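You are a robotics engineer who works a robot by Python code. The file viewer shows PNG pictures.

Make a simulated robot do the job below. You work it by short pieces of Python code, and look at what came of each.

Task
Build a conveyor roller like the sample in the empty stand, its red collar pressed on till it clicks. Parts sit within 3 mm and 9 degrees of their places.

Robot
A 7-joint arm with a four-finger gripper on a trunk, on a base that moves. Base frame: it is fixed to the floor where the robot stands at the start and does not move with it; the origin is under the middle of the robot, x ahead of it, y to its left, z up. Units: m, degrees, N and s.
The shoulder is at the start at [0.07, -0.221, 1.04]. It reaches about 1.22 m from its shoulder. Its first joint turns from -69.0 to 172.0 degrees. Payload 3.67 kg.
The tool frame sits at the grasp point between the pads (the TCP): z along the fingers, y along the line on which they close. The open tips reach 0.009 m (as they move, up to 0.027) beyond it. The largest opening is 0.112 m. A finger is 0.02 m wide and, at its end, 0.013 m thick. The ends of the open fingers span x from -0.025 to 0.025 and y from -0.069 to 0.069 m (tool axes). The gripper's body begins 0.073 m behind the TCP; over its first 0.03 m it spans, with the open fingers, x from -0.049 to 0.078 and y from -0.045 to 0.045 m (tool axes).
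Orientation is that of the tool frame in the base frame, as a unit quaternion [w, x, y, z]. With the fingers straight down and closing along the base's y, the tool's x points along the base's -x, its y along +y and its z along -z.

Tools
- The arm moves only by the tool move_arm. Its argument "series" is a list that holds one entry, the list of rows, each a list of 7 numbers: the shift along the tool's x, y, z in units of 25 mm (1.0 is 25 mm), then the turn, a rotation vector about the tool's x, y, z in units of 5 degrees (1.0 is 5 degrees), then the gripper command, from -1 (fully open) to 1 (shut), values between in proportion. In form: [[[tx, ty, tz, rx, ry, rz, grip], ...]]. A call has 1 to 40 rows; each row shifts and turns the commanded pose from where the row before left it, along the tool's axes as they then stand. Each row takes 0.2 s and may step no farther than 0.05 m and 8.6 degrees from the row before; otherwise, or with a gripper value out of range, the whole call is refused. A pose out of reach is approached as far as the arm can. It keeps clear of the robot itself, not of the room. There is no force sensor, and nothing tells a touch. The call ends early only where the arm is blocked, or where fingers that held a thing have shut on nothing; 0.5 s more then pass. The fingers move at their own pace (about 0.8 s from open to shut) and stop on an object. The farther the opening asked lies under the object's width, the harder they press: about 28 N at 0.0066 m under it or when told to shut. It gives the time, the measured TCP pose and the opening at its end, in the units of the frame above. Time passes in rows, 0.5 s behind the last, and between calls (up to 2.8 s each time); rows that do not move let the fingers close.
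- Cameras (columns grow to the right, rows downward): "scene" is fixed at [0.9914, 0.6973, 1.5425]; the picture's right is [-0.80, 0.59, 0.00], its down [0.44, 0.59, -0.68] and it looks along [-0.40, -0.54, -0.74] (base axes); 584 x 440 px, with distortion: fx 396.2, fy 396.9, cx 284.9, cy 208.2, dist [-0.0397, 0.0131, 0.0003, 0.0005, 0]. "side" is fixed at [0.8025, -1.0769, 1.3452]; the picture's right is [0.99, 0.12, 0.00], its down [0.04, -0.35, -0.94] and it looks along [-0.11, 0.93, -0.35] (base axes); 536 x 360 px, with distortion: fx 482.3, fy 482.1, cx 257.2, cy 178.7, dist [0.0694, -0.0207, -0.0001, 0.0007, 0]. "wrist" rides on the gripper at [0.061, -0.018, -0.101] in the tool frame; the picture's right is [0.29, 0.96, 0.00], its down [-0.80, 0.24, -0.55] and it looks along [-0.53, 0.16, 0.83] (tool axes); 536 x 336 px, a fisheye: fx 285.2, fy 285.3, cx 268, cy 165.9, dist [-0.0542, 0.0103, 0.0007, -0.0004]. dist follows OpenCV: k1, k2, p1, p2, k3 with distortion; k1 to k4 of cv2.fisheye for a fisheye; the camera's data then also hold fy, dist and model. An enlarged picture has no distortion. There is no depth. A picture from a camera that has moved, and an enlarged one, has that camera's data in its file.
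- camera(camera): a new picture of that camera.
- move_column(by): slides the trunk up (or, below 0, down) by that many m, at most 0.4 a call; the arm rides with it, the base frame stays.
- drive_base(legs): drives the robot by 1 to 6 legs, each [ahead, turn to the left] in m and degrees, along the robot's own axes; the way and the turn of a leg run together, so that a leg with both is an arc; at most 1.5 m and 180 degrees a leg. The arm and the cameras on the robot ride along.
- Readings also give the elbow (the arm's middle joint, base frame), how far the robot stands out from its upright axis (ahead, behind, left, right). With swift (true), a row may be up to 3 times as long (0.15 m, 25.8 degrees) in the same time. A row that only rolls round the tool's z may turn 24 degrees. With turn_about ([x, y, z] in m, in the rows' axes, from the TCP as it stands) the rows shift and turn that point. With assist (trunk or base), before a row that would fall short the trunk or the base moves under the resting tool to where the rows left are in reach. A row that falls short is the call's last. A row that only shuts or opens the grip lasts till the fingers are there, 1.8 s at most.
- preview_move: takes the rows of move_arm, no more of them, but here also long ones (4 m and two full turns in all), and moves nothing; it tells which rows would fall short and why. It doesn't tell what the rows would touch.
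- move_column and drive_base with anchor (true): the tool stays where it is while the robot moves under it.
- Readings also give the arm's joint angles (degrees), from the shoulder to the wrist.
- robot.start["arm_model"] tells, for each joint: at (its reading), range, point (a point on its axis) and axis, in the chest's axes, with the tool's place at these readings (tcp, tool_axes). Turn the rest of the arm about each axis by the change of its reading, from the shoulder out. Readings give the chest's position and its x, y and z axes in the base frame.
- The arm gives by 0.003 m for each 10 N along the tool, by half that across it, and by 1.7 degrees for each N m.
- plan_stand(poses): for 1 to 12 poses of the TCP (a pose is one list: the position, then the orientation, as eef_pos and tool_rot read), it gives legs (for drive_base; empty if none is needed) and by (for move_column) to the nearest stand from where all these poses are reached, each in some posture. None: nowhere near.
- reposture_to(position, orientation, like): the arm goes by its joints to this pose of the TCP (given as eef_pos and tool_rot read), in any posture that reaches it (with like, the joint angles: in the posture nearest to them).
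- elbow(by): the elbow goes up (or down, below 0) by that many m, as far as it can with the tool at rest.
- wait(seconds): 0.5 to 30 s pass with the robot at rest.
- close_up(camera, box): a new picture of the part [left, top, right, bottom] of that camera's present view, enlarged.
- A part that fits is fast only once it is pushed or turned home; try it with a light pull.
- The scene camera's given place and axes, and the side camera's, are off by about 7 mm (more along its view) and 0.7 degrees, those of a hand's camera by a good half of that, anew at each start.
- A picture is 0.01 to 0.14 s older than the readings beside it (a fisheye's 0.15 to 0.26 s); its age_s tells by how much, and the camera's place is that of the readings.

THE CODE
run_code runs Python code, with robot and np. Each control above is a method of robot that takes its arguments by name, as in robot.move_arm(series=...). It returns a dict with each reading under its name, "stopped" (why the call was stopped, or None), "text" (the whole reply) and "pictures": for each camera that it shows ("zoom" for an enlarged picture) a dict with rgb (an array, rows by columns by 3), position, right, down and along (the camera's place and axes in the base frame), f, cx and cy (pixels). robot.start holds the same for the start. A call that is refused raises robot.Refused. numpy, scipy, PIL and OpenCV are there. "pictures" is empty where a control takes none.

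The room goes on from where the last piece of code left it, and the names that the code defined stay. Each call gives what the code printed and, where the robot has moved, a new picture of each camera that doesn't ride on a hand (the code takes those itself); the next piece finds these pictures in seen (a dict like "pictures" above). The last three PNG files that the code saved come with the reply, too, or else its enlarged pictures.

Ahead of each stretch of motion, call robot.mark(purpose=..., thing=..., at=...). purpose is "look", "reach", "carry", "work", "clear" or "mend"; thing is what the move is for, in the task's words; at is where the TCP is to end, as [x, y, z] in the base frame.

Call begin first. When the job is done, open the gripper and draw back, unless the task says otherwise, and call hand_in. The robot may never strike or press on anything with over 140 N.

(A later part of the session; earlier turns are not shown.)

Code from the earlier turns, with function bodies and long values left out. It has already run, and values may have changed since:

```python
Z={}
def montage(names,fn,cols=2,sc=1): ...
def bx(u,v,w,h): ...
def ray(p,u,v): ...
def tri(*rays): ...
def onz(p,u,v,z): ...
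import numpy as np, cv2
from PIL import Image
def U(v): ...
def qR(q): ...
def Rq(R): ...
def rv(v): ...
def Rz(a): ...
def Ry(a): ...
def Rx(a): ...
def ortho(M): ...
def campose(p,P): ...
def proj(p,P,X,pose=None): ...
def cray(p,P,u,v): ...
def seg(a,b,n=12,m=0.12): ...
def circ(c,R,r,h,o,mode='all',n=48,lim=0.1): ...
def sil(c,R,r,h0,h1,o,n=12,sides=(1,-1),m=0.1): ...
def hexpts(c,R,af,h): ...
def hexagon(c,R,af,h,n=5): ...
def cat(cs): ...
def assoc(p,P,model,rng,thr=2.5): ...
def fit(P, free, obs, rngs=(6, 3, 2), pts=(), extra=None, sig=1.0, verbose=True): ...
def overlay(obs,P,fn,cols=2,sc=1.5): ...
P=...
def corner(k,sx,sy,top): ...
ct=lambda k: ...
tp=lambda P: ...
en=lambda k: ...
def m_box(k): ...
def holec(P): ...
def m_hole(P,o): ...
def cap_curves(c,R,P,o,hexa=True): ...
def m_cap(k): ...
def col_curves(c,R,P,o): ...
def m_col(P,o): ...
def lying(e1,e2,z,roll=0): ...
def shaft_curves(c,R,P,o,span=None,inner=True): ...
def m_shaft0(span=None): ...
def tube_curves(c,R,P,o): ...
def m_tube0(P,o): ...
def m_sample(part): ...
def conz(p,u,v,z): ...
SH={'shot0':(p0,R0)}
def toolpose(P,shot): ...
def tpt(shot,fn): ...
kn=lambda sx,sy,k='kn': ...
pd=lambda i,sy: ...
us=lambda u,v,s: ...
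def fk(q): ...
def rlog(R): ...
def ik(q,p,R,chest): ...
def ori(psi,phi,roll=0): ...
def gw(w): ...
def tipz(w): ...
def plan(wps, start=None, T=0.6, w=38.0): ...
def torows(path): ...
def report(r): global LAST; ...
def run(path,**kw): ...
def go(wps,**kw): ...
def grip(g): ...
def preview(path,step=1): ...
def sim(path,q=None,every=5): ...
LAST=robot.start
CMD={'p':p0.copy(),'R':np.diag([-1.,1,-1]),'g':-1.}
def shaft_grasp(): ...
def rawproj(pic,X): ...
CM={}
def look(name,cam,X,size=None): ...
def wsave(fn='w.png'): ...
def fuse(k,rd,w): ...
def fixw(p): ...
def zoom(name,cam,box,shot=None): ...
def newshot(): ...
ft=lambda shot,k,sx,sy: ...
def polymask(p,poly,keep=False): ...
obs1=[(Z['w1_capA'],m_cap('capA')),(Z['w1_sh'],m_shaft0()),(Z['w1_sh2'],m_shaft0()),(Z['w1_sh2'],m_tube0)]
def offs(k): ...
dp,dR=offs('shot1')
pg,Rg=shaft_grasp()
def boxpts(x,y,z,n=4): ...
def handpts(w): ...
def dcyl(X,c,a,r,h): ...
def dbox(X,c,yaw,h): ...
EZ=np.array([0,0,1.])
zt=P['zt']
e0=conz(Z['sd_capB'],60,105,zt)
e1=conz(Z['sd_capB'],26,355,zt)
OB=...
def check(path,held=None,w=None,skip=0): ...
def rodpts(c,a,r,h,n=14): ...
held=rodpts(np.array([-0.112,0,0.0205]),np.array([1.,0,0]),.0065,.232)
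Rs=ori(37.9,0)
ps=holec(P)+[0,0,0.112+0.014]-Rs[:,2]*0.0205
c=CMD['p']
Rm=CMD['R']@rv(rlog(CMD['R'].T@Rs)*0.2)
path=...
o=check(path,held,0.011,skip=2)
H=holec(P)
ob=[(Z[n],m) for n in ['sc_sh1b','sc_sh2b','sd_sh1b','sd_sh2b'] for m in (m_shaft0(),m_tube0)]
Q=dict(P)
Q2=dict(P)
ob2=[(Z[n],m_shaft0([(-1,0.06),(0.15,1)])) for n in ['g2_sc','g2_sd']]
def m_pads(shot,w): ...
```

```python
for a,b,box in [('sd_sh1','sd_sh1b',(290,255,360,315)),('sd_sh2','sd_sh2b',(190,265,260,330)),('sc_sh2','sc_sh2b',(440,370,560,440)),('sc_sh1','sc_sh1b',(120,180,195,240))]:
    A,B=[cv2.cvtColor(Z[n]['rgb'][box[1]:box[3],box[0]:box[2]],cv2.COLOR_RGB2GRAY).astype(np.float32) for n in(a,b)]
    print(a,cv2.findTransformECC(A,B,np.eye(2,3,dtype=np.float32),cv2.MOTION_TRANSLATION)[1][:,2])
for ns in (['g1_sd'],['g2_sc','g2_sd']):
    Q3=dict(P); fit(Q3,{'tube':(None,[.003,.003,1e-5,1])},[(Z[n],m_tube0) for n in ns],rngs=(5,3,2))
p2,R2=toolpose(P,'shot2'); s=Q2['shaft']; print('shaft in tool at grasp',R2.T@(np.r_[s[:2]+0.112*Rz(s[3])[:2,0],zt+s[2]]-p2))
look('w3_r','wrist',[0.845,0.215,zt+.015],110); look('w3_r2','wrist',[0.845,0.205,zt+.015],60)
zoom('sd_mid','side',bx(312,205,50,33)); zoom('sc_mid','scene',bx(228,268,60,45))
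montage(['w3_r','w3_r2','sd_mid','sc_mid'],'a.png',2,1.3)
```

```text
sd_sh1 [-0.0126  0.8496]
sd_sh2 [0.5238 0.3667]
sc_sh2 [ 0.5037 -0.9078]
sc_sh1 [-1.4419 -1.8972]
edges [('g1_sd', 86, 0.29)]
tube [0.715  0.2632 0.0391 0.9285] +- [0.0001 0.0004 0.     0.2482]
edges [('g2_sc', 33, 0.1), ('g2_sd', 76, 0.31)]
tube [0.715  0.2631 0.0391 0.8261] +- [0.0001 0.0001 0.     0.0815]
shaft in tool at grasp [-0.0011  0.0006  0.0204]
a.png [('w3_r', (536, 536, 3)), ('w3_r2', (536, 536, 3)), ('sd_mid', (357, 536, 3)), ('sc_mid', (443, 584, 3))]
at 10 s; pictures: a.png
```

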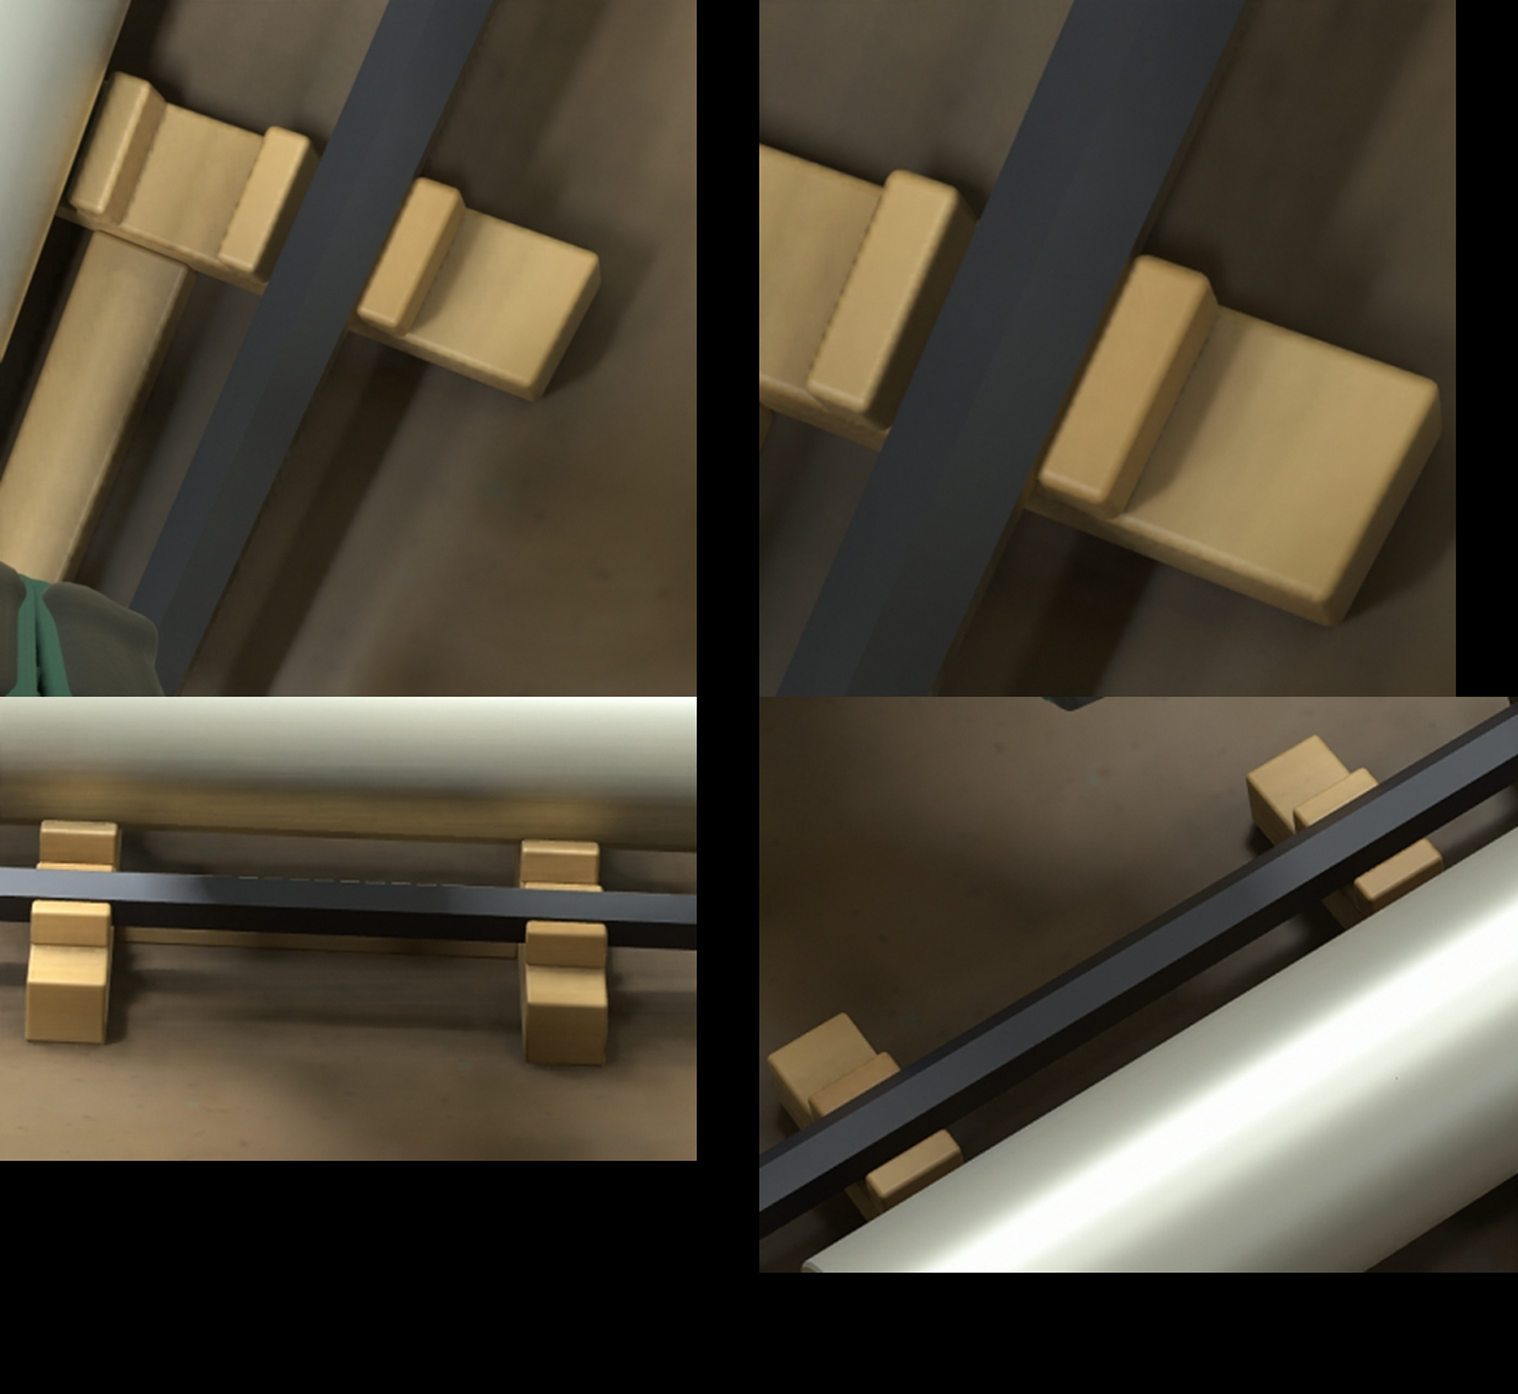

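```python
def run(path,**kw):
    rows=torows(path); assert len(rows)<=40,len(rows)
    r=robot.move_arm(series=[rows],**kw); CMD['p'],CMD['R'],CMD['g']=path[-1]; print(len(rows),'rows',end=' '); report(r)
    if r['stopped']: CMD['p'],CMD['R']=np.array(r['eef_pos']),qR(r['tool_rot'])
    return r
P['shaft2']=Q['shaft'].copy(); P['tube2']=Q['tube'].copy(); s=P['shaft2']
Rg=Rz(s[3])@Rx(8.4)@ori(0,90); pg=np.r_[s[:2]+0.109*Rz(s[3])[:2,0],zt+s[2]]-Rg[:,2]*0.0125; print(pg)
path=plan([(pg-Rg[:,2]*0.045,Rg,gw(0.019),.06),(pg,Rg,None,.06)]); check(path)
robot.mark(purpose='mend',thing='shaft',at=[float(x) for x in pg])
r=run(path); k=newshot(); wsave()
def m_shaft2(span=None):
    f=m_shaft0(span); return lambda P,o:f(dict(P,shaft=P['shaft2']),o)
look('w4_f','wrist',pg+Rg@[0,0.0,0.0],200); look('g4_sc','scene',pg,80); look('g4_sd','side',pg,66)
overlay([(Z[n],m) for n in ['w4_f','g4_sc','g4_sd'] for m in (m_pads(k,0.019),m_shaft2())],P,'a.png',3,1.1)
```

```text
[0.7835 0.2066 0.8112]
10 rows; near: {('hand', 'rack'): (-0.0202, 9), ('hand', 'tube'): (0.005, 9), ('hand', 'table'): (0.0029, 9)}
10 rows t 12.1 stopped None pos [0.784, 0.2077, 0.8108] err mm [ 0.5  1.1 -0.4] rot err [-0.14 -0.1   0.27] open 0.0198
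   q [112.3, 1.8, 56.1, 79.4, 125.5, 57.4, 60.1] elbow [0.5572, -0.2082, 1.2152] chest [-0.0012, -0.0001, 1.041]
shot4 minus cmd (read, fk, cam): (array([ 0.5,  1.1, -0.4]), array([-0.14, -0.1 ,  0.27])) (array([-1.3, -0.4,  0.9]), array([-0.14, -0.07,  0.24])) (array([ 1.7, -1.8, -1. ]), array([ 0.  , -0.02,  0.19]))
at 12 s; pictures: scene, side, w.png, a.png
```

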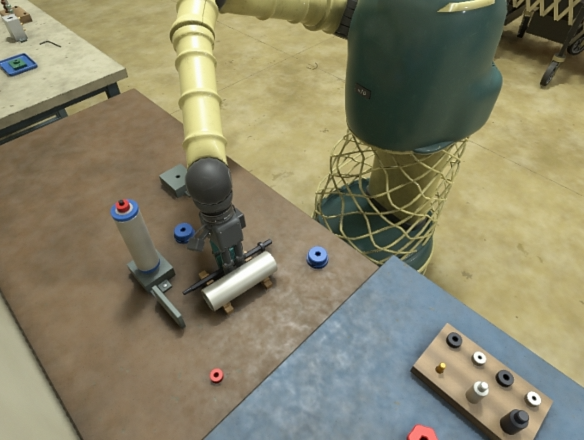

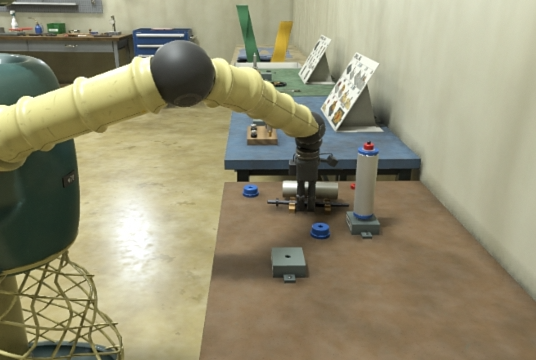

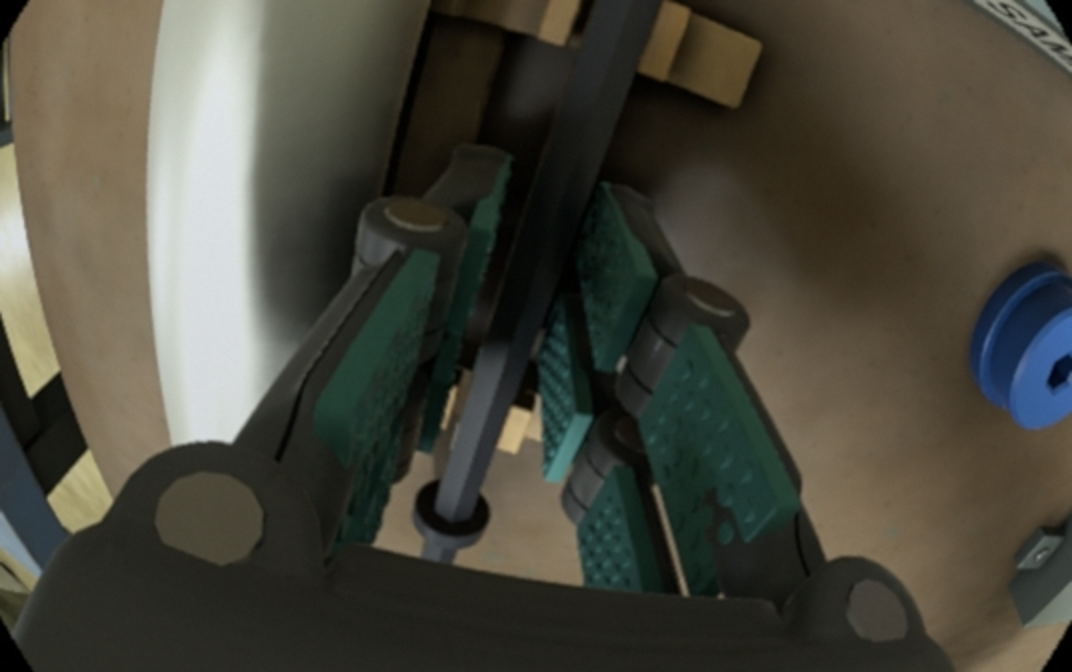

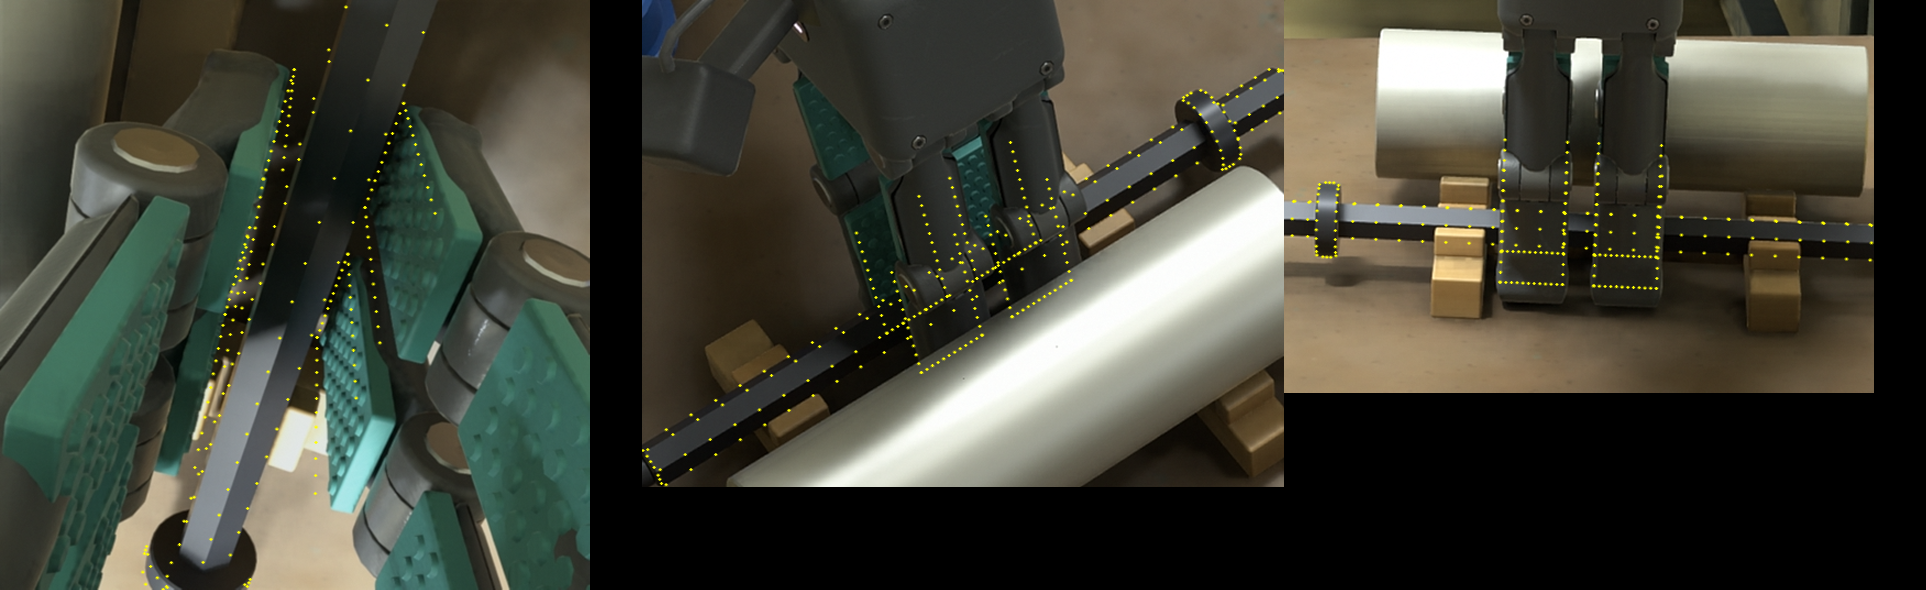

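```python
c,R=CMD['p'].copy(),CMD['R'].copy()
r=run([(c-[0,.001,0],R,gw(0.019)),(c-[0,.001,0],R,1.0)]+[(c-[0,.001,0],R,1.0)]*2); k=newshot()
look('w5_f','wrist',c,200)
robot.mark(purpose='carry',thing='shaft',at=[float(x) for x in c+[0,-.001,0.007]])
r=go([(c+[0,-.001,0.007],R,None,.02)],T=0.4); k=newshot()
look('w6_f','wrist',CMD['p'],200); look('g6_sd','side',pg,90)
montage(['w5_f','w6_f','g6_sd'],'a.png',3,1.1)
```

```text
4 rows t 13.2 stopped None pos [0.7842, 0.2074, 0.8108] err mm [ 0.7  1.8 -0.4] rot err [-0.14 -0.1   0.27] open 0.0111
   q [112.3, 1.8, 56.1, 79.4, 125.5, 57.3, 60.1] elbow [0.5611, -0.2076, 1.2199] chest [-0.0013, -0.0001, 1.041]
shot5 minus cmd (read, fk, cam): (array([ 0.7,  1.8, -0.4]), array([-0.14, -0.1 ,  0.27])) (array([-1.2,  0.8,  1.1]), array([-0.05, -0.12,  0.23])) (array([ 1.9, -1. , -1. ]), array([ 0.02, -0.02,  0.17]))
4 rows t 14.4 stopped None pos [0.7848, 0.2063, 0.8173] err mm [ 1.3  0.7 -0.9] rot err [-0.14 -0.1   0.27] open 0.0111
   q [112.7, 1.9, 56.4, 79.4, 125.7, 57.8, 60.1] elbow [0.5582, -0.2098, 1.221] chest [-0.0012, -0.0001, 1.041]
shot6 minus cmd (read, fk, cam): (array([ 1.3,  0.7, -0.9]), array([-0.14, -0.1 ,  0.27])) (array([-1.2,  1. ,  1.2]), array([-0.1 , -0.13,  0.2 ])) (array([ 1.1, -1.9, -1.6]), array([-0.1 , -0.07,  0.1 ]))
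a.png [('w5_f', (536, 536, 3)), ('w6_f', (536, 536, 3)), ('g6_sd', (357, 536, 3))]
at 14 s; pictures: scene, side, a.png
```

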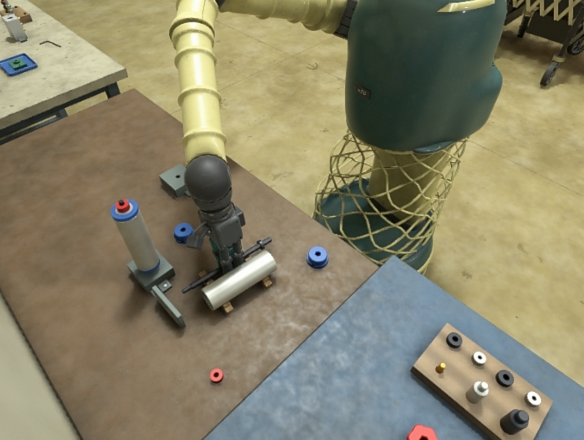

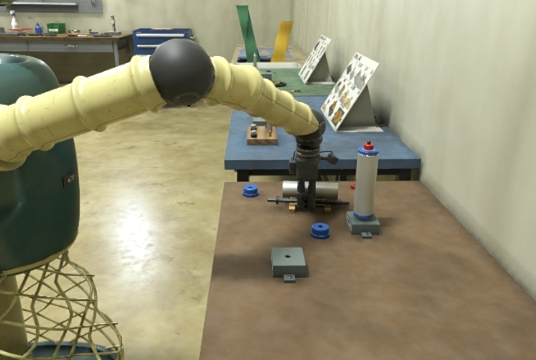

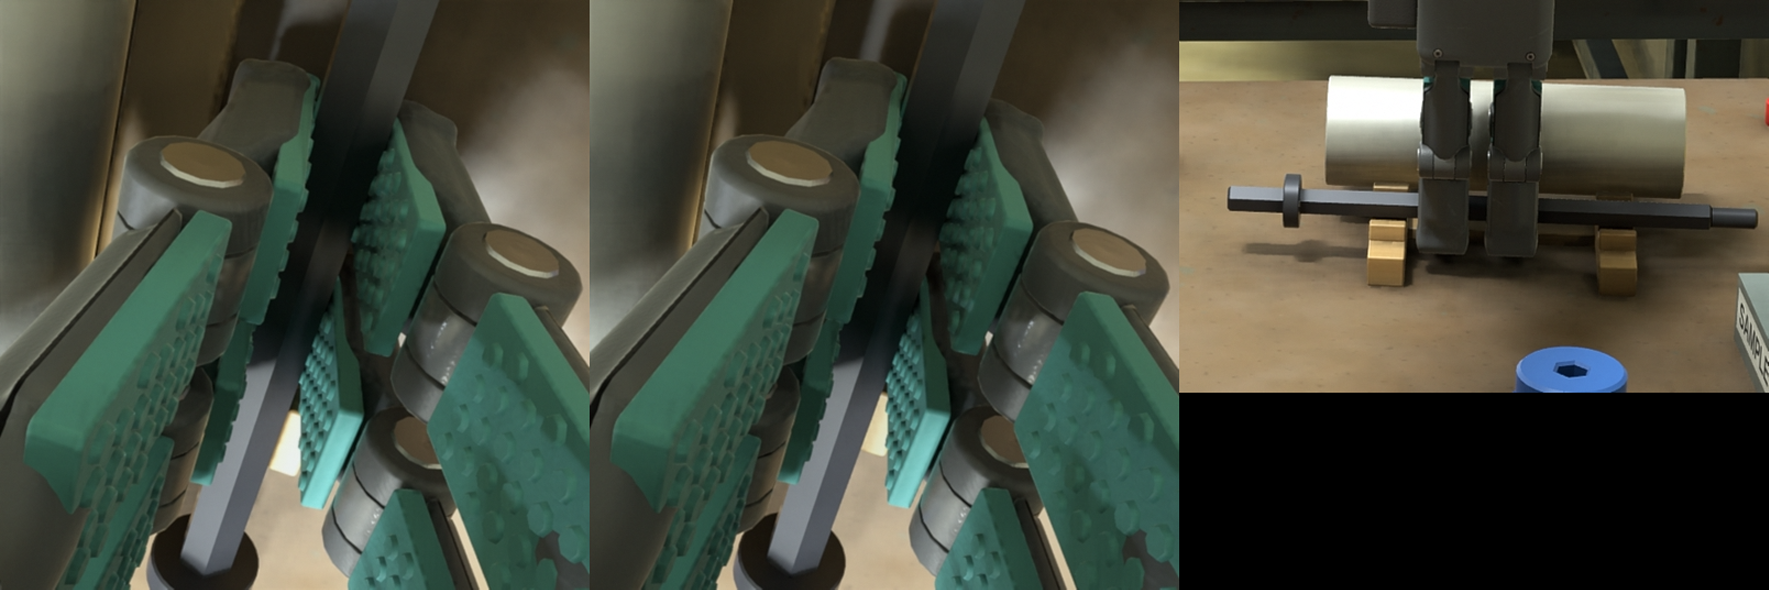

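```python
HB={'shaft':np.array([[0,0,1],[1,0,0],[0,1,0.]])}   # columns: part x,y,z in tool axes
CUR={'shaft':shaft_curves,'cap':cap_curves,'tube':tube_curves,'col':col_curves}
def heldpose(P,shot,key,B):
    p,R=toolpose(P,shot); return p+R@P[key][:3],R@rv(P[key][3:])@B
def m_held(kind,shot,key,B,**kw):
    return lambda P,o:CUR[kind](*heldpose(P,shot,key,B),P,o,**kw)
for n,sh in [('w5_f','shot5'),('w6_f','shot6')]:
    m=np.zeros((536,536),bool); m[:60]=1; m[400:]=1; m[:100,340:]=1; m[400:445,:195]=0; Z[n]['mask']=m
    P['hs']=np.array([-0.109,0,0.0125,0,0,0]); fit(P,{'hs':(None,[.003,.002,.002,2,1,1])},[(Z[n],m_held('shaft',sh,'hs',HB['shaft']))],rngs=(8,4,2))
D=np.abs(Z['w5_f']['rgb'].astype(int)-Z['w6_f']['rgb']).clip(0,40)*6; Image.fromarray(D.astype(np.uint8)).save('b.png')
overlay([(Z['w6_f'],m_held('shaft','shot6','hs',HB['shaft'])),(Z['g6_sd'],m_held('shaft','shot6','hs',HB['shaft']))],P,'a.png',2,1.4)
```

```text
edges [('w5_f', 29, 0.15)]
hs [-0.1104 -0.0001  0.012  -0.5127  0.0831  0.0093] +- [0.0013 0.0002 0.001  0.8028 0.6022 0.0911]
edges [('w6_f', 29, 0.17)]
hs [-0.1106 -0.      0.0121 -0.6643  0.0975 -0.0059] +- [0.0012 0.0002 0.001  0.8607 0.6034 0.0904]
at 14 s; pictures: b.png, a.png
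```

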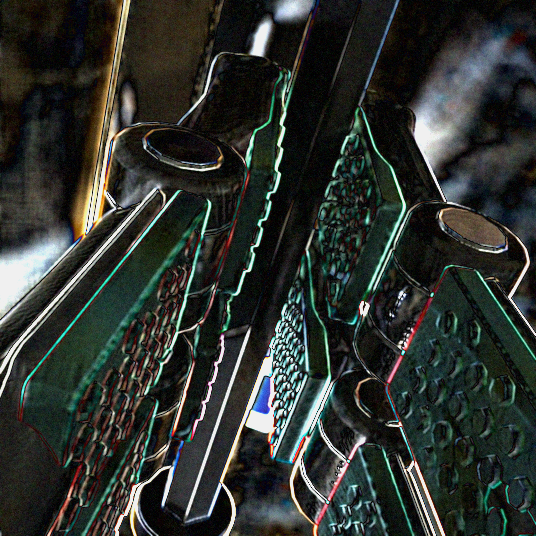

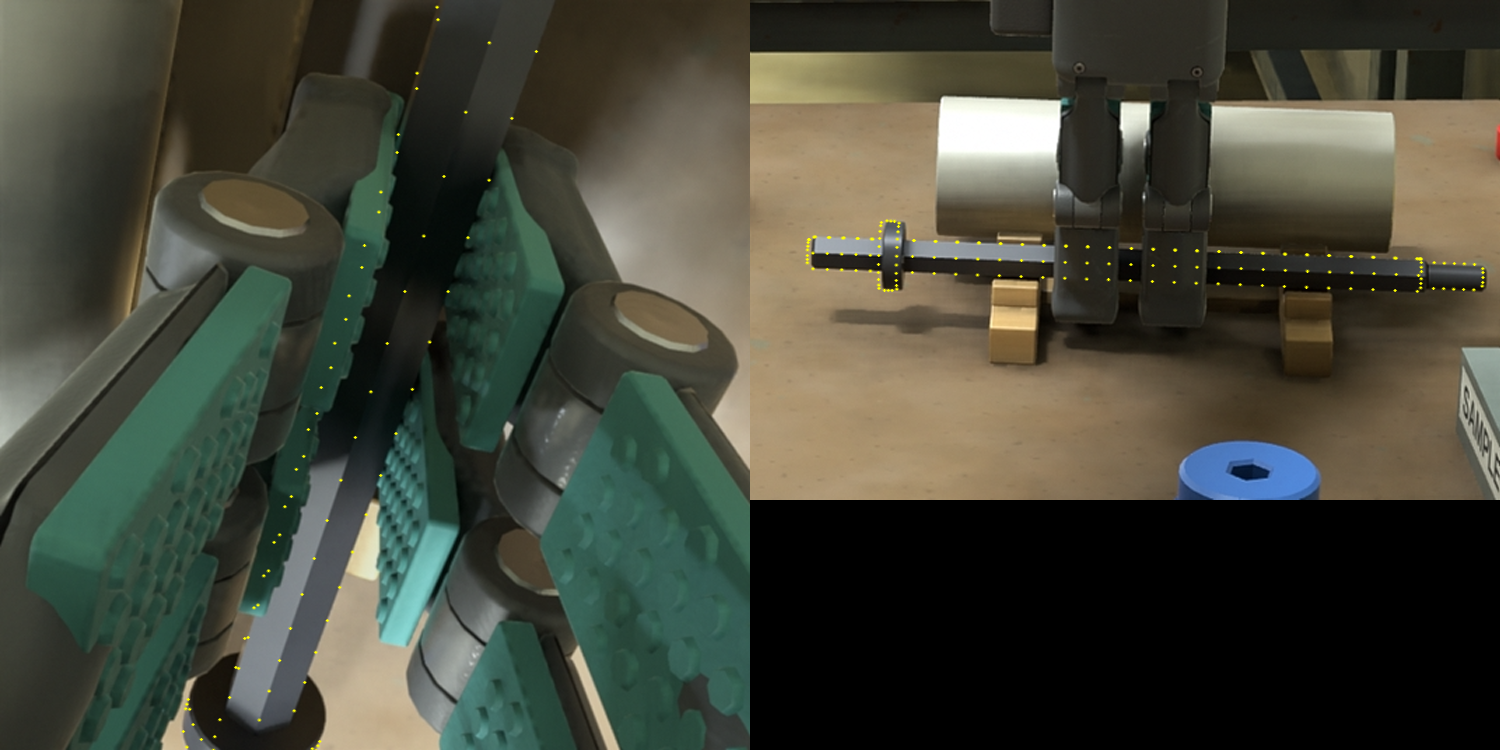

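```python
P['hs']=np.array([-0.1095,0,0.0122,0,0,0])
held=rodpts(P['hs'][:3],np.array([1.,0,0]),.0065,.232)
Rs=ori(37.9,0); ps=holec(P)+[0,0,0.012]-Rs@P['hs'][:3]
c=CMD['p']; Rm=CMD['R']@rv(rlog(CMD['R'].T@Rs)*0.2)
path=plan([(c+[0,-0.003,0.035],CMD['R'],None,.07),(c+[-0.035,-0.025,0.11],Rm,None,.13),(ps+[0,0,0.04],Rs,None,.16),(ps,Rs,None,.06)],w=32,T=0.8)
o=check(path,held,0.011,skip=4)
assert all(d>0.003 for d,i in o.values()) and o.get(('held','sample'),(1,))[0]>0.03
robot.mark(purpose='carry',thing='shaft',at=[float(x) for x in ps-[0,0,0.037]])
r=run(path); k=newshot(); wsave()
H=holec(P)
look('s7_sc','scene',H+[0,0,.025]); look('s7_sd','side',H+[0,0,.025]); look('s7_sct','scene',H+[0,0,.2]); look('s7_sdt','side',H+[0,0,.2]); look('s7_w','wrist',H+[0,0,.02],70)
montage(['s7_sc','s7_sd','s7_w','s7_sct','s7_sdt'],'a.png',3)
```

```text
25 rows; near: {('hand', 'table'): (0.0571, 4), ('hand', 'rack'): (0.0321, 4), ('hand', 'tube'): (0.0253, 4), ('held', 'plate'): (0.0374, 4), ('held', 'rack'): (0.0422, 4), ('held', 'tube'): (0.0417, 4), ('held', 'sample'): (0.0546, 9), ('held', 'stand'): (0.012, 24), ('held', 'table'): (0.042, 24)}
25 rows t 20.5 stopped None pos [0.7458, -0.1238, 0.93] err mm [1.3 1.7 0.1] rot err [-0.05  0.15  0.05] open 0.0111
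   q [98.6, 61.6, 65.6, 126.8, -34.7, 31.2, 121.7] elbow [0.3471, -0.6647, 1.0677] chest [-0.0011, -0.0006, 1.0415]
shot7 minus cmd (read, fk, cam): (array([1.3, 1.7, 0.1]), array([-0.05,  0.15,  0.05])) (array([0.1, 1.4, 1.9]), array([-0.02,  0.1 ,  0.11])) (array([3.6, 0.9, 2.2]), array([0.13, 0.25, 0.02]))
a.png [('s7_sc', (443, 584, 3)), ('s7_sd', (357, 536, 3)), ('s7_w', (536, 536, 3)), ('s7_sct', (443, 584, 3)), ('s7_sdt', (357, 536, 3))]
at 21 s; pictures: scene, side, w.png, a.png
```

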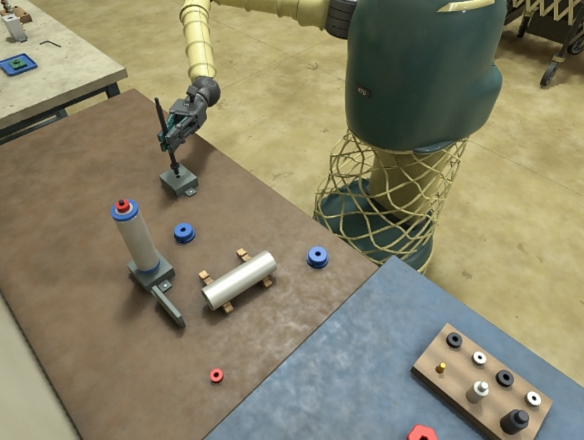

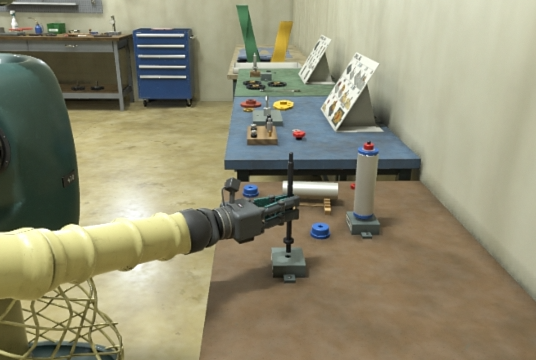

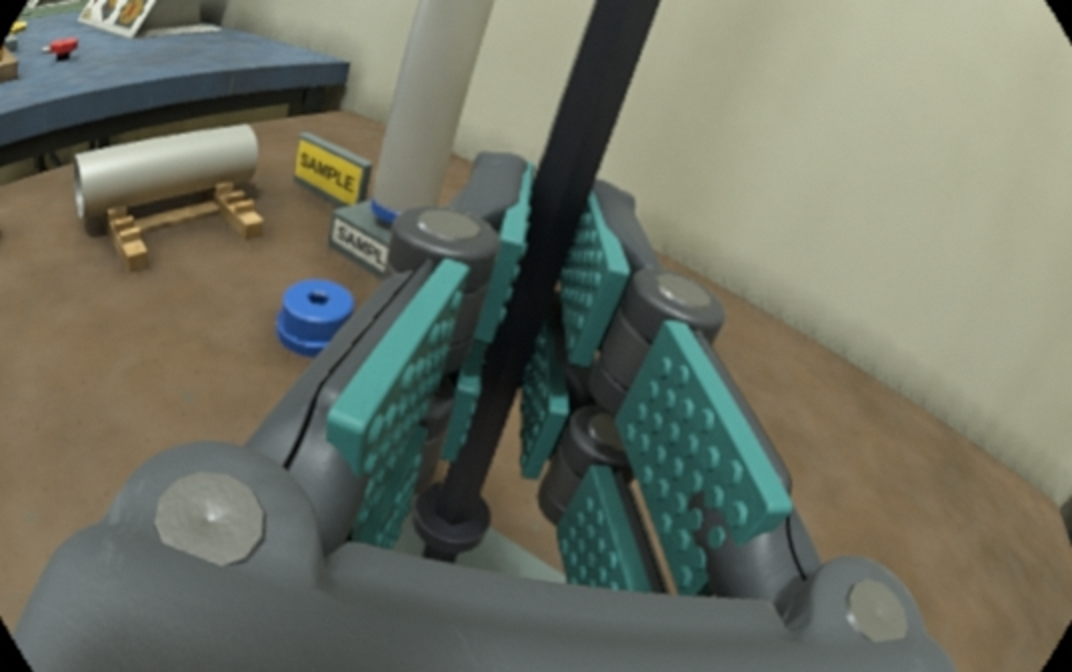

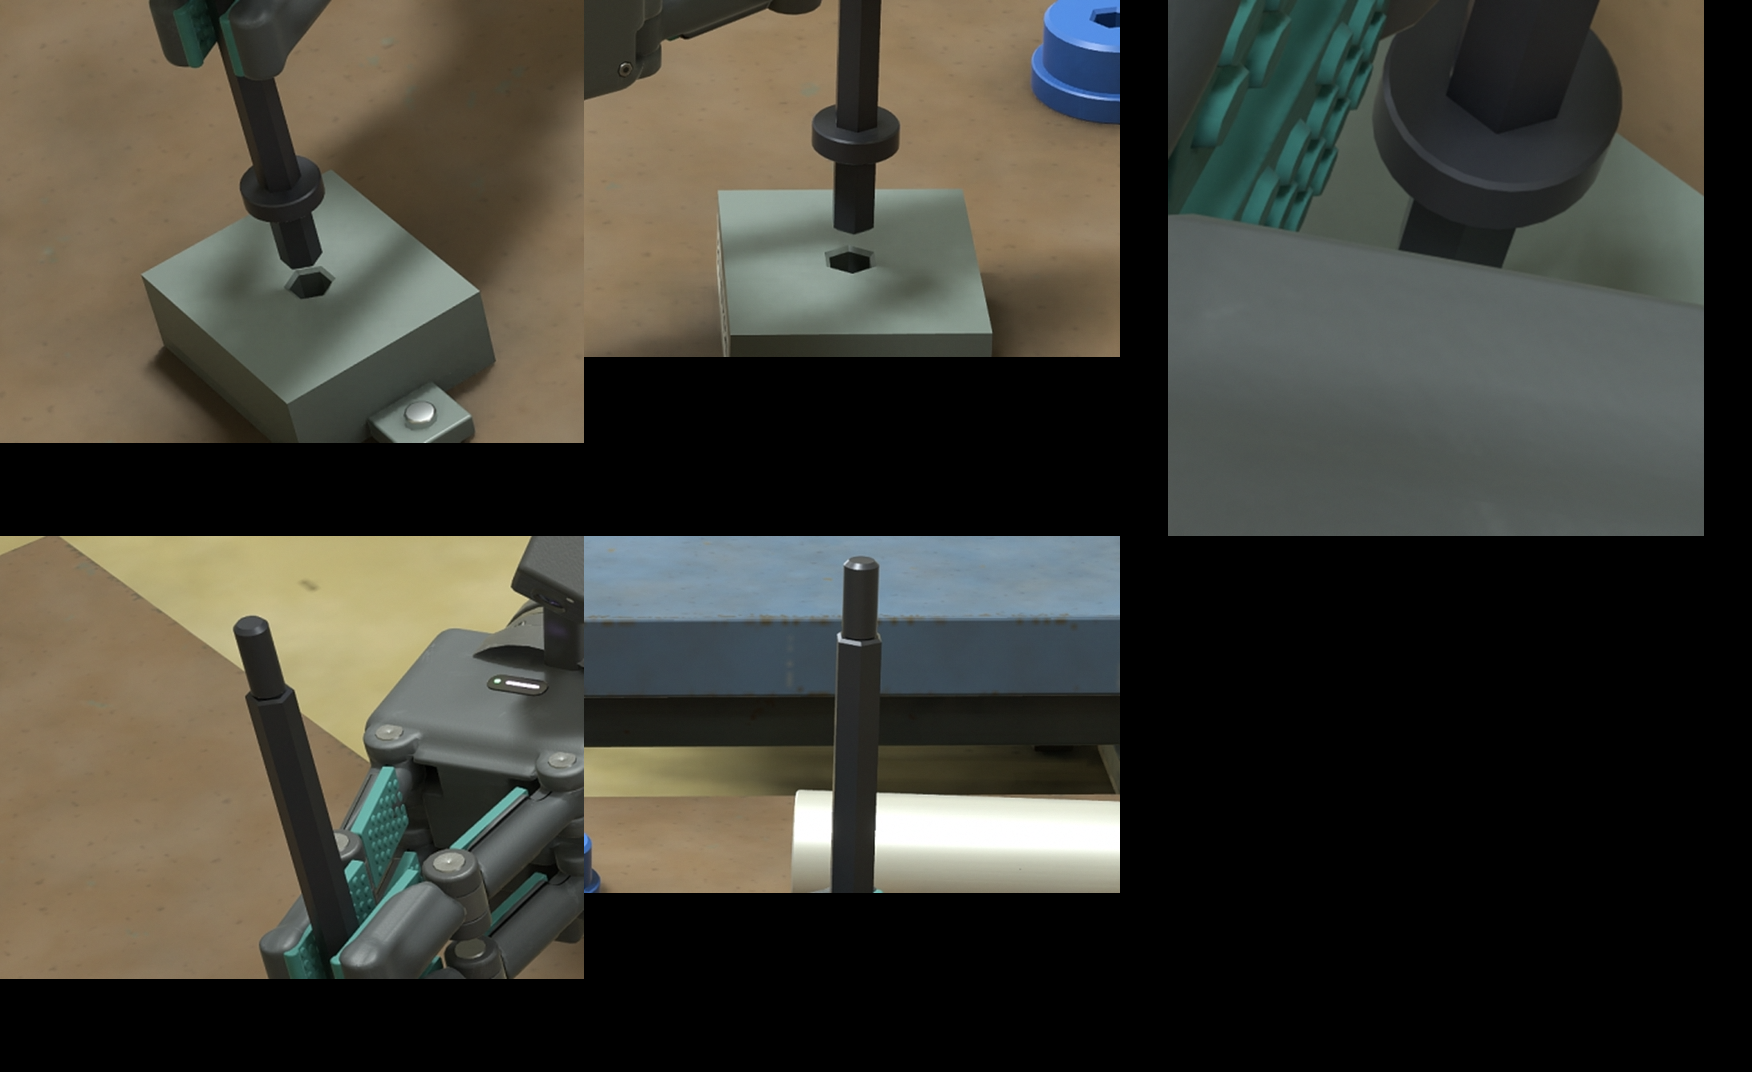

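```python
def wpose(P,key,flip=False):
    v=P[key]; return holec(P)+v[:3],rv([v[3],v[4],0])@Rz(P['stand'][2]+v[5])@(Rx(180) if flip else np.eye(3))
def m_w(kind,key,flip=False,**kw): return lambda P,o:CUR[kind](*wpose(P,key,flip),P,o,**kw)
P['ws']=np.array([0,0,0.012,0,0,0.])
ob=[(Z['s7_sc'],m_w('shaft','ws',span=[(-1,.07)])),(Z['s7_sd'],m_w('shaft','ws')),(Z['s7_sct'],m_w('shaft','ws',span=[(.135,1)])),(Z['s7_sdt'],m_w('shaft','ws'))]
fit(P,{'ws':(None,[.003]*3+[2,2,5])},ob+[(Z['s7_sc'],m_box('stand')),(Z['s7_sd'],m_box('stand'))],rngs=(8,4,2))
overlay(ob+[(Z['s7_sc'],m_hole),(Z['s7_sd'],m_hole)],P,'a.png',2,1.3)
```

```text
edges [('s7_sc', 74, 0.24), ('s7_sd', 67, 0.29), ('s7_sct', 66, 0.27), ('s7_sdt', 66, 0.38), ('s7_sc', 44, 0.14), ('s7_sd', 46, 0.19)]
ws [ 0.0004  0.0002  0.0106  0.0337  0.284  -1.6797] +- [0.     0.0001 0.     0.0475 0.0182 0.4108]
at 21 s; pictures: a.png
```

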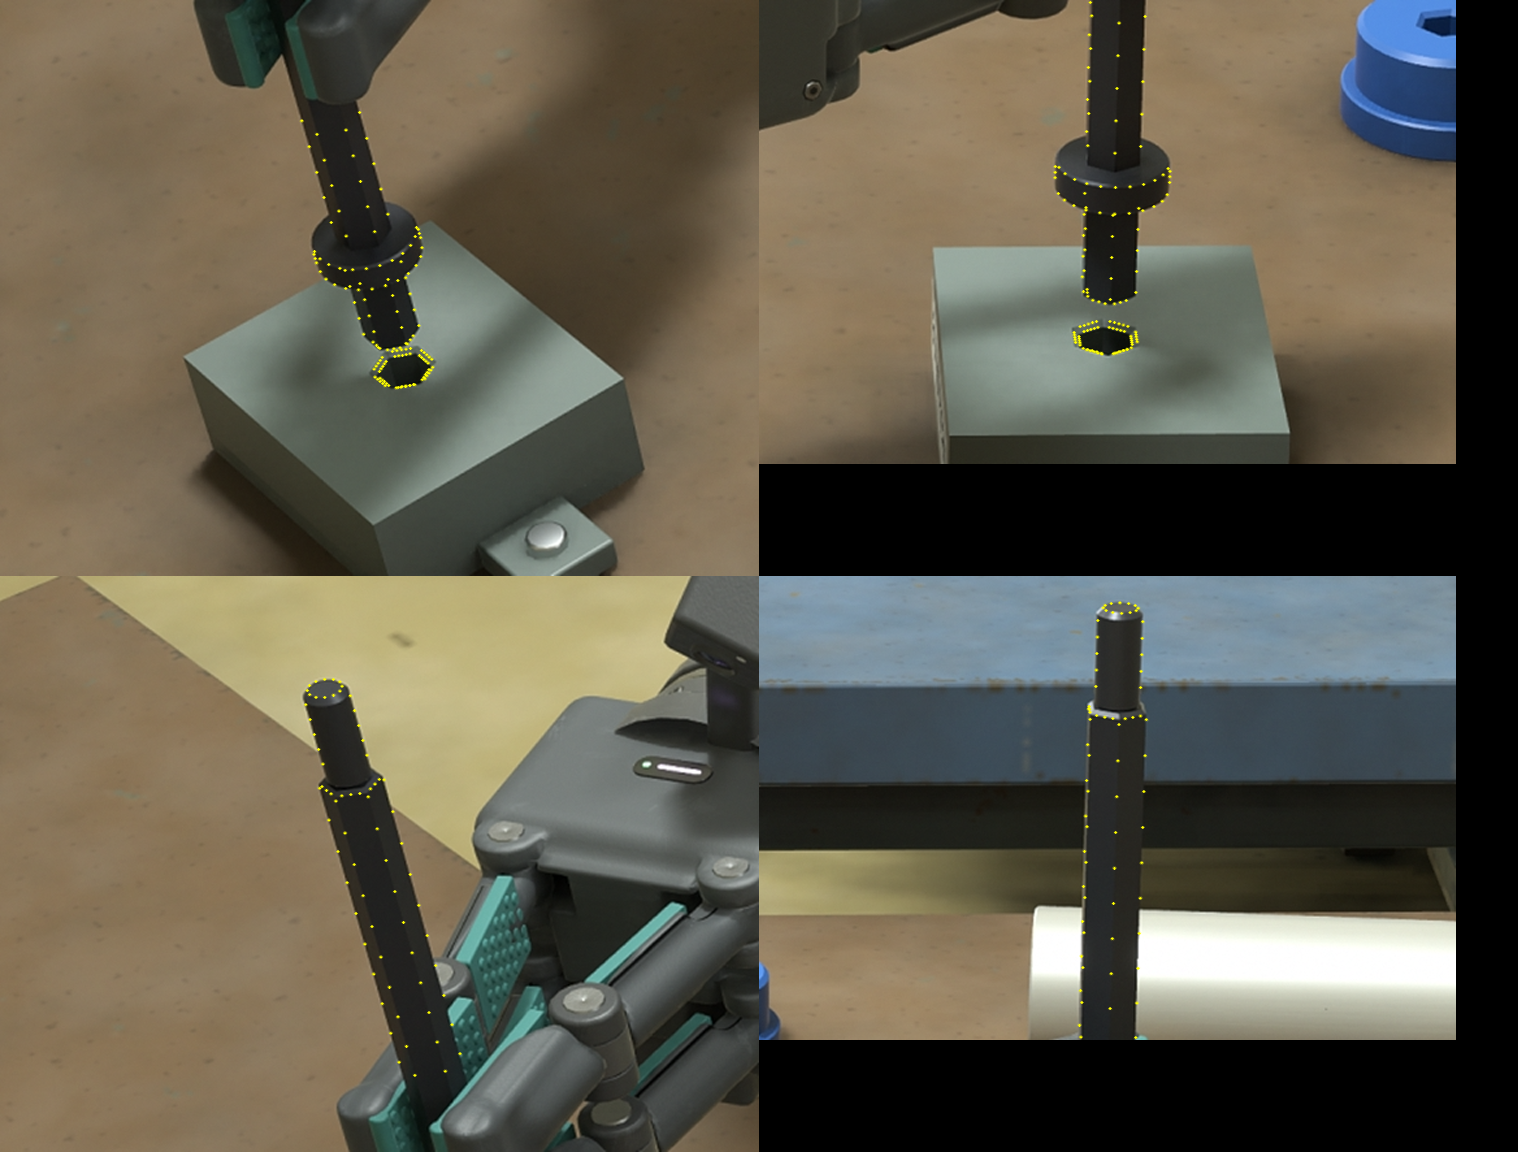

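```python
look('w7_capA','wrist',np.r_[P['capA'][:2],zt+.015],70)
def correct(c,Rn,ct_,Rt):
    # command pose that takes a held part from pose (c,Rn) to (ct_,Rt)
    D=Rt@Rn.T; return ct_+D@(CMD['p']-c),D@CMD['R']
P['ws'][5]=-0.4
c,Rn=wpose(P,'ws'); Rt=Rz(P['stand'][2])
pa,Ra=correct(c,Rn,H+[0,0,0.004],Rt)
r=go([(pa,Ra,None,.015),(pa-[0,0,0.009],Ra,None,.015),(pa-[0,0,0.0293],Ra,None,.03)],T=0.4); k=newshot()
look('s8_sc','scene',H+[0,0,.025]); look('s8_sd','side',H+[0,0,.025]); look('s8_sct','scene',H+[0,0,.18]); look('s8_sdt','side',H+[0,0,.18])
P['ws']=np.array([0,0,-0.025,0,0,0.])
ob=[(Z['s8_sc'],m_w('shaft','ws',span=[(0.024,.07)])),(Z['s8_sd'],m_w('shaft','ws',span=[(0.024,.07)])),(Z['s8_sct'],m_w('shaft','ws',span=[(.135,1)])),(Z['s8_sdt'],m_w('shaft','ws',span=[(.14,1)]))]
fit(P,{'ws':(None,[.003]*3+[2,2,5])},ob,rngs=(8,4,2)); overlay(ob,P,'a.png',2,1.3)
```

```text
11 rows t 22.9 stopped None pos [0.7433, -0.124, 0.8961] err mm [-0.3  1.7  2.1] rot err [-0.11 -0.28  0.  ] open 0.0111
   q [93.7, 61.4, 66.6, 125.6, -41.4, 31.9, 124.4] elbow [0.3467, -0.6603, 1.0438] chest [-0.0002, -0.0015, 1.0417]
shot8 minus cmd (read, fk, cam): (array([-0.3,  1.7,  2.1]), array([-0.11, -0.28,  0.  ])) (array([0.6, 0. , 3.4]), array([-0.16, -0.32,  0.15])) (array([3. , 1.3, 3.6]), array([-0.17, -0.19,  0.22]))
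edges [('s8_sc', 36, 0.19), ('s8_sd', 38, 0.51), ('s8_sct', 59, 0.12), ('s8_sdt', 50, 0.42)]
ws [ 0.0001 -0.0002 -0.0256 -0.1586 -0.4283 -0.468 ] +- [0.0001 0.0002 0.0001 0.0714 0.0252 0.4807]
at 23 s; pictures: scene, side, a.png
```

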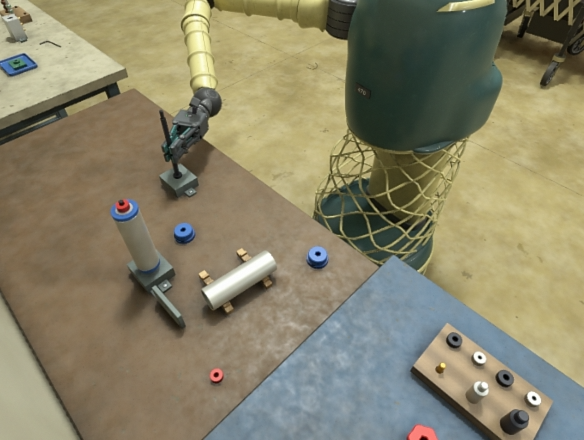

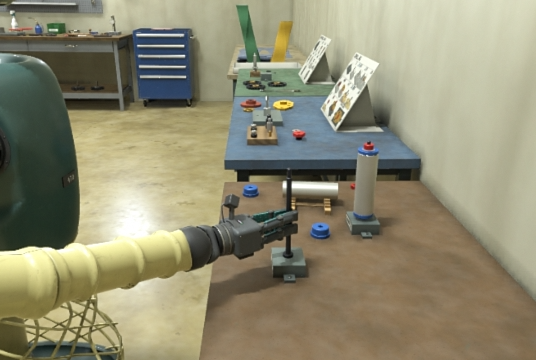

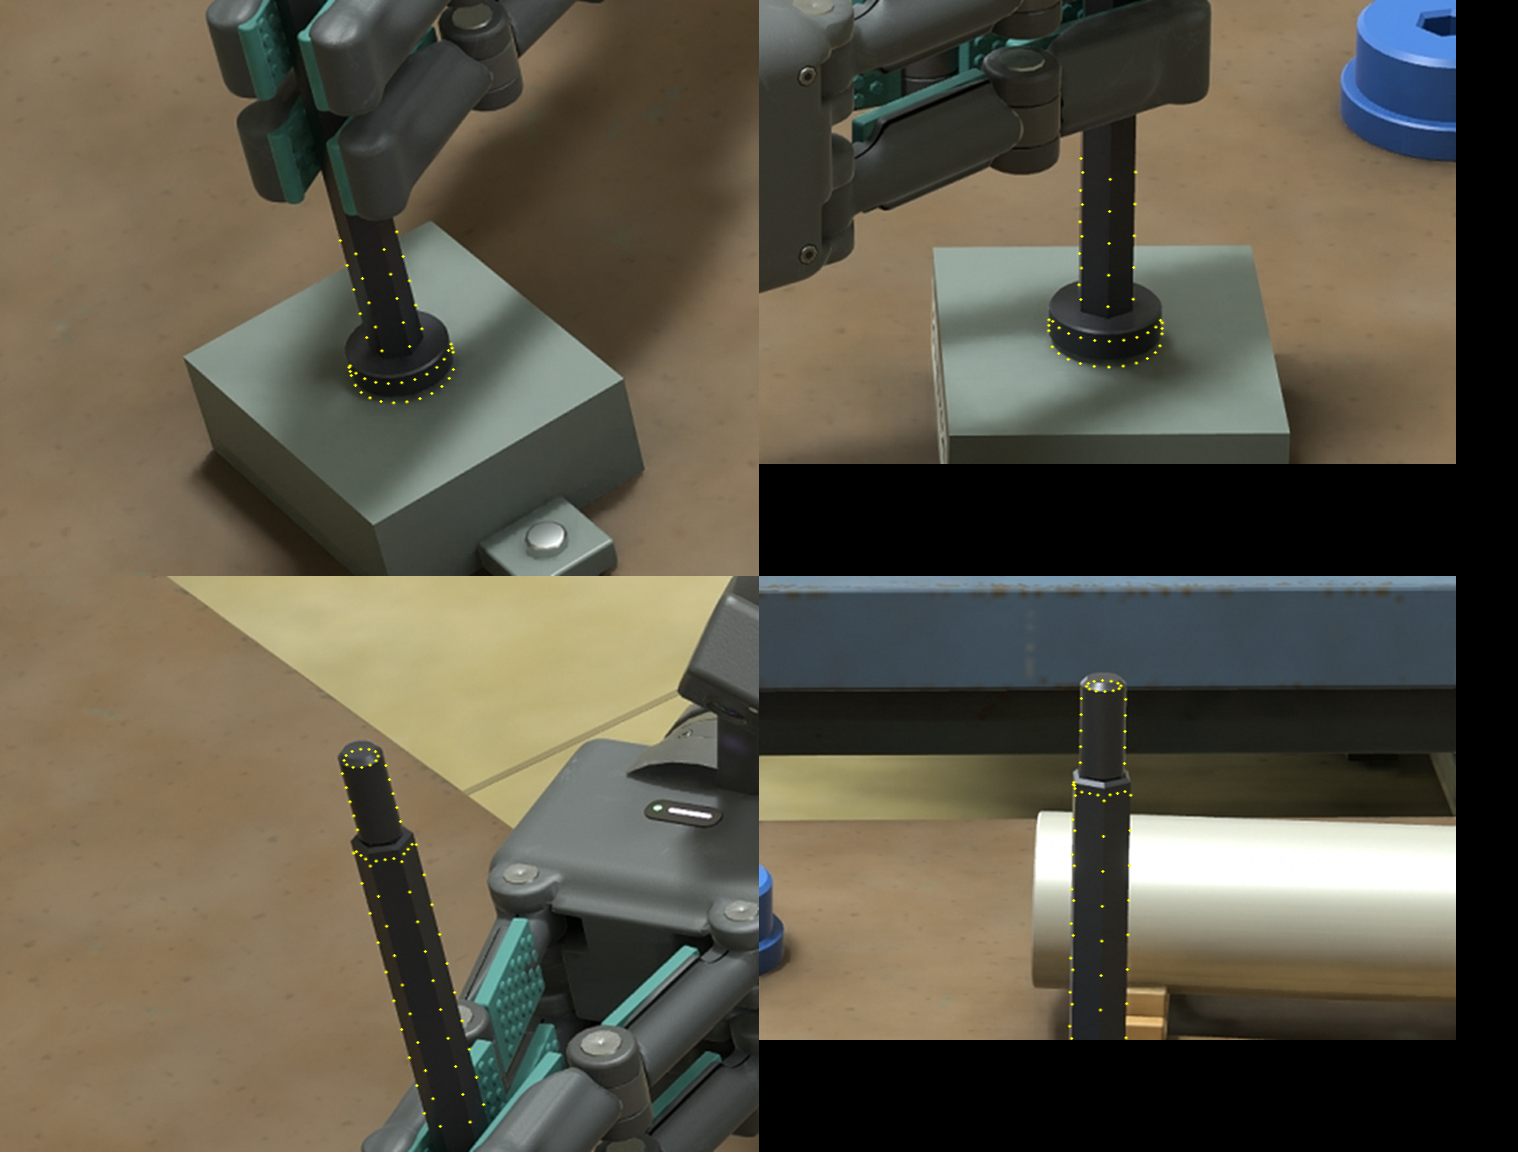

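```python
P['ws'][2]=-0.0238; fit(P,{'ws':(None,[.003]*3+[2,2,5])},ob,rngs=(3,2)); print('tip over stand',P['ws'][2]+P['sh_d'][5],'sample',P['samp'][3])
assert abs(P['ws'][2]+P['sh_d'][5]-P['samp'][3])<0.0008
OB['shaft']=lambda X:dcyl(X,H,EZ,.0065,.208)
def capA_grasp():
    R=ori(37.9-(P['stand'][2]-P['capA'][2]),17); return np.r_[P['capA'][:2],zt+0.0145]-R@[-0.025,0,0.0145],R
pg,Rg=capA_grasp(); ph=pg-Rg[:,2]*0.05+[0,0,0.008]; print(pg,ph)
c,R=CMD['p'].copy(),CMD['R'].copy()
pa=[(c+[0,0,.001],R,1.0),(c+[0,0,.001],R,gw(0.04))]
pb=plan([(c-R[:,2]*0.055,R,None,.1),([0.695,-0.05,0.875],ori(28,10),gw(0.066),.16),(ph,Rg,None,.14)],start=pa[-1])
o=check(pb+plan([(pg,Rg,None,.05)],start=pb[-1])); sim(pb)
assert o[('hand','shaft')][0]>0.009
robot.mark(purpose='clear',thing='shaft',at=[float(x) for x in c]); r=run(pa)
robot.mark(purpose='reach',thing='lower blue end cap',at=[float(x) for x in pg]); r=run(pb); k=newshot(); wsave()
look('w9_capA','wrist',np.r_[P['capA'][:2],zt+.015],110); look('g9_sc','scene',CMD['p']-Rg[:,2]*.02,80); look('g9_sd','side',CMD['p']-Rg[:,2]*.03,80)
overlay([(Z['w9_capA'],m_cap('capA'))]+[(Z[n],m_pads(k,LAST['opening'])) for n in ['g9_sc','g9_sd']],P,'a.png',3,1)
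```

```text
edges [('s8_sc', 46, 0.18), ('s8_sd', 48, 0.26), ('s8_sct', 67, 0.13), ('s8_sdt', 61, 0.36)]
ws [ 0.0001 -0.0003 -0.0238 -0.1081 -0.4416 -0.2662] +- [0.0001 0.0001 0.     0.0483 0.0219 0.4555]
tip over stand 0.20755338447773977 sample 0.20780552175775166
[0.8202 0.0521 0.8211] [0.7756 0.0348 0.8437]
23 rows; near: {('hand', 'stand'): (0.0315, 9), ('hand', 'shaft'): (0.0083, 5), ('hand', 'table'): (0.0117, 22), ('hand', 'capA'): (0.0081, 19)}
4 [ 0.702 -0.135  0.89 ] [ 96.  64.  63. 132. -35.  36. 118.] [ 0.33 -0.68  1.05] 
9 [ 0.732 -0.012  0.861] [ 99.  42.  62. 129.  -5.  60. 108.] [ 0.48 -0.54  1.09] 
13 [0.776 0.035 0.844] [ 99.  33.  63. 121.   3.  62. 107.] [ 0.52 -0.48  1.1 ] 
Traceback (most recent call last):
  File "code24", line 12, in <module>
    assert o[('hand','shaft')][0]>0.009
           ^^^^^^^^^^^^^^^^^^^^^^^^^^^^
AssertionError
at 23 s; pictures: none, as the robot has not moved
```

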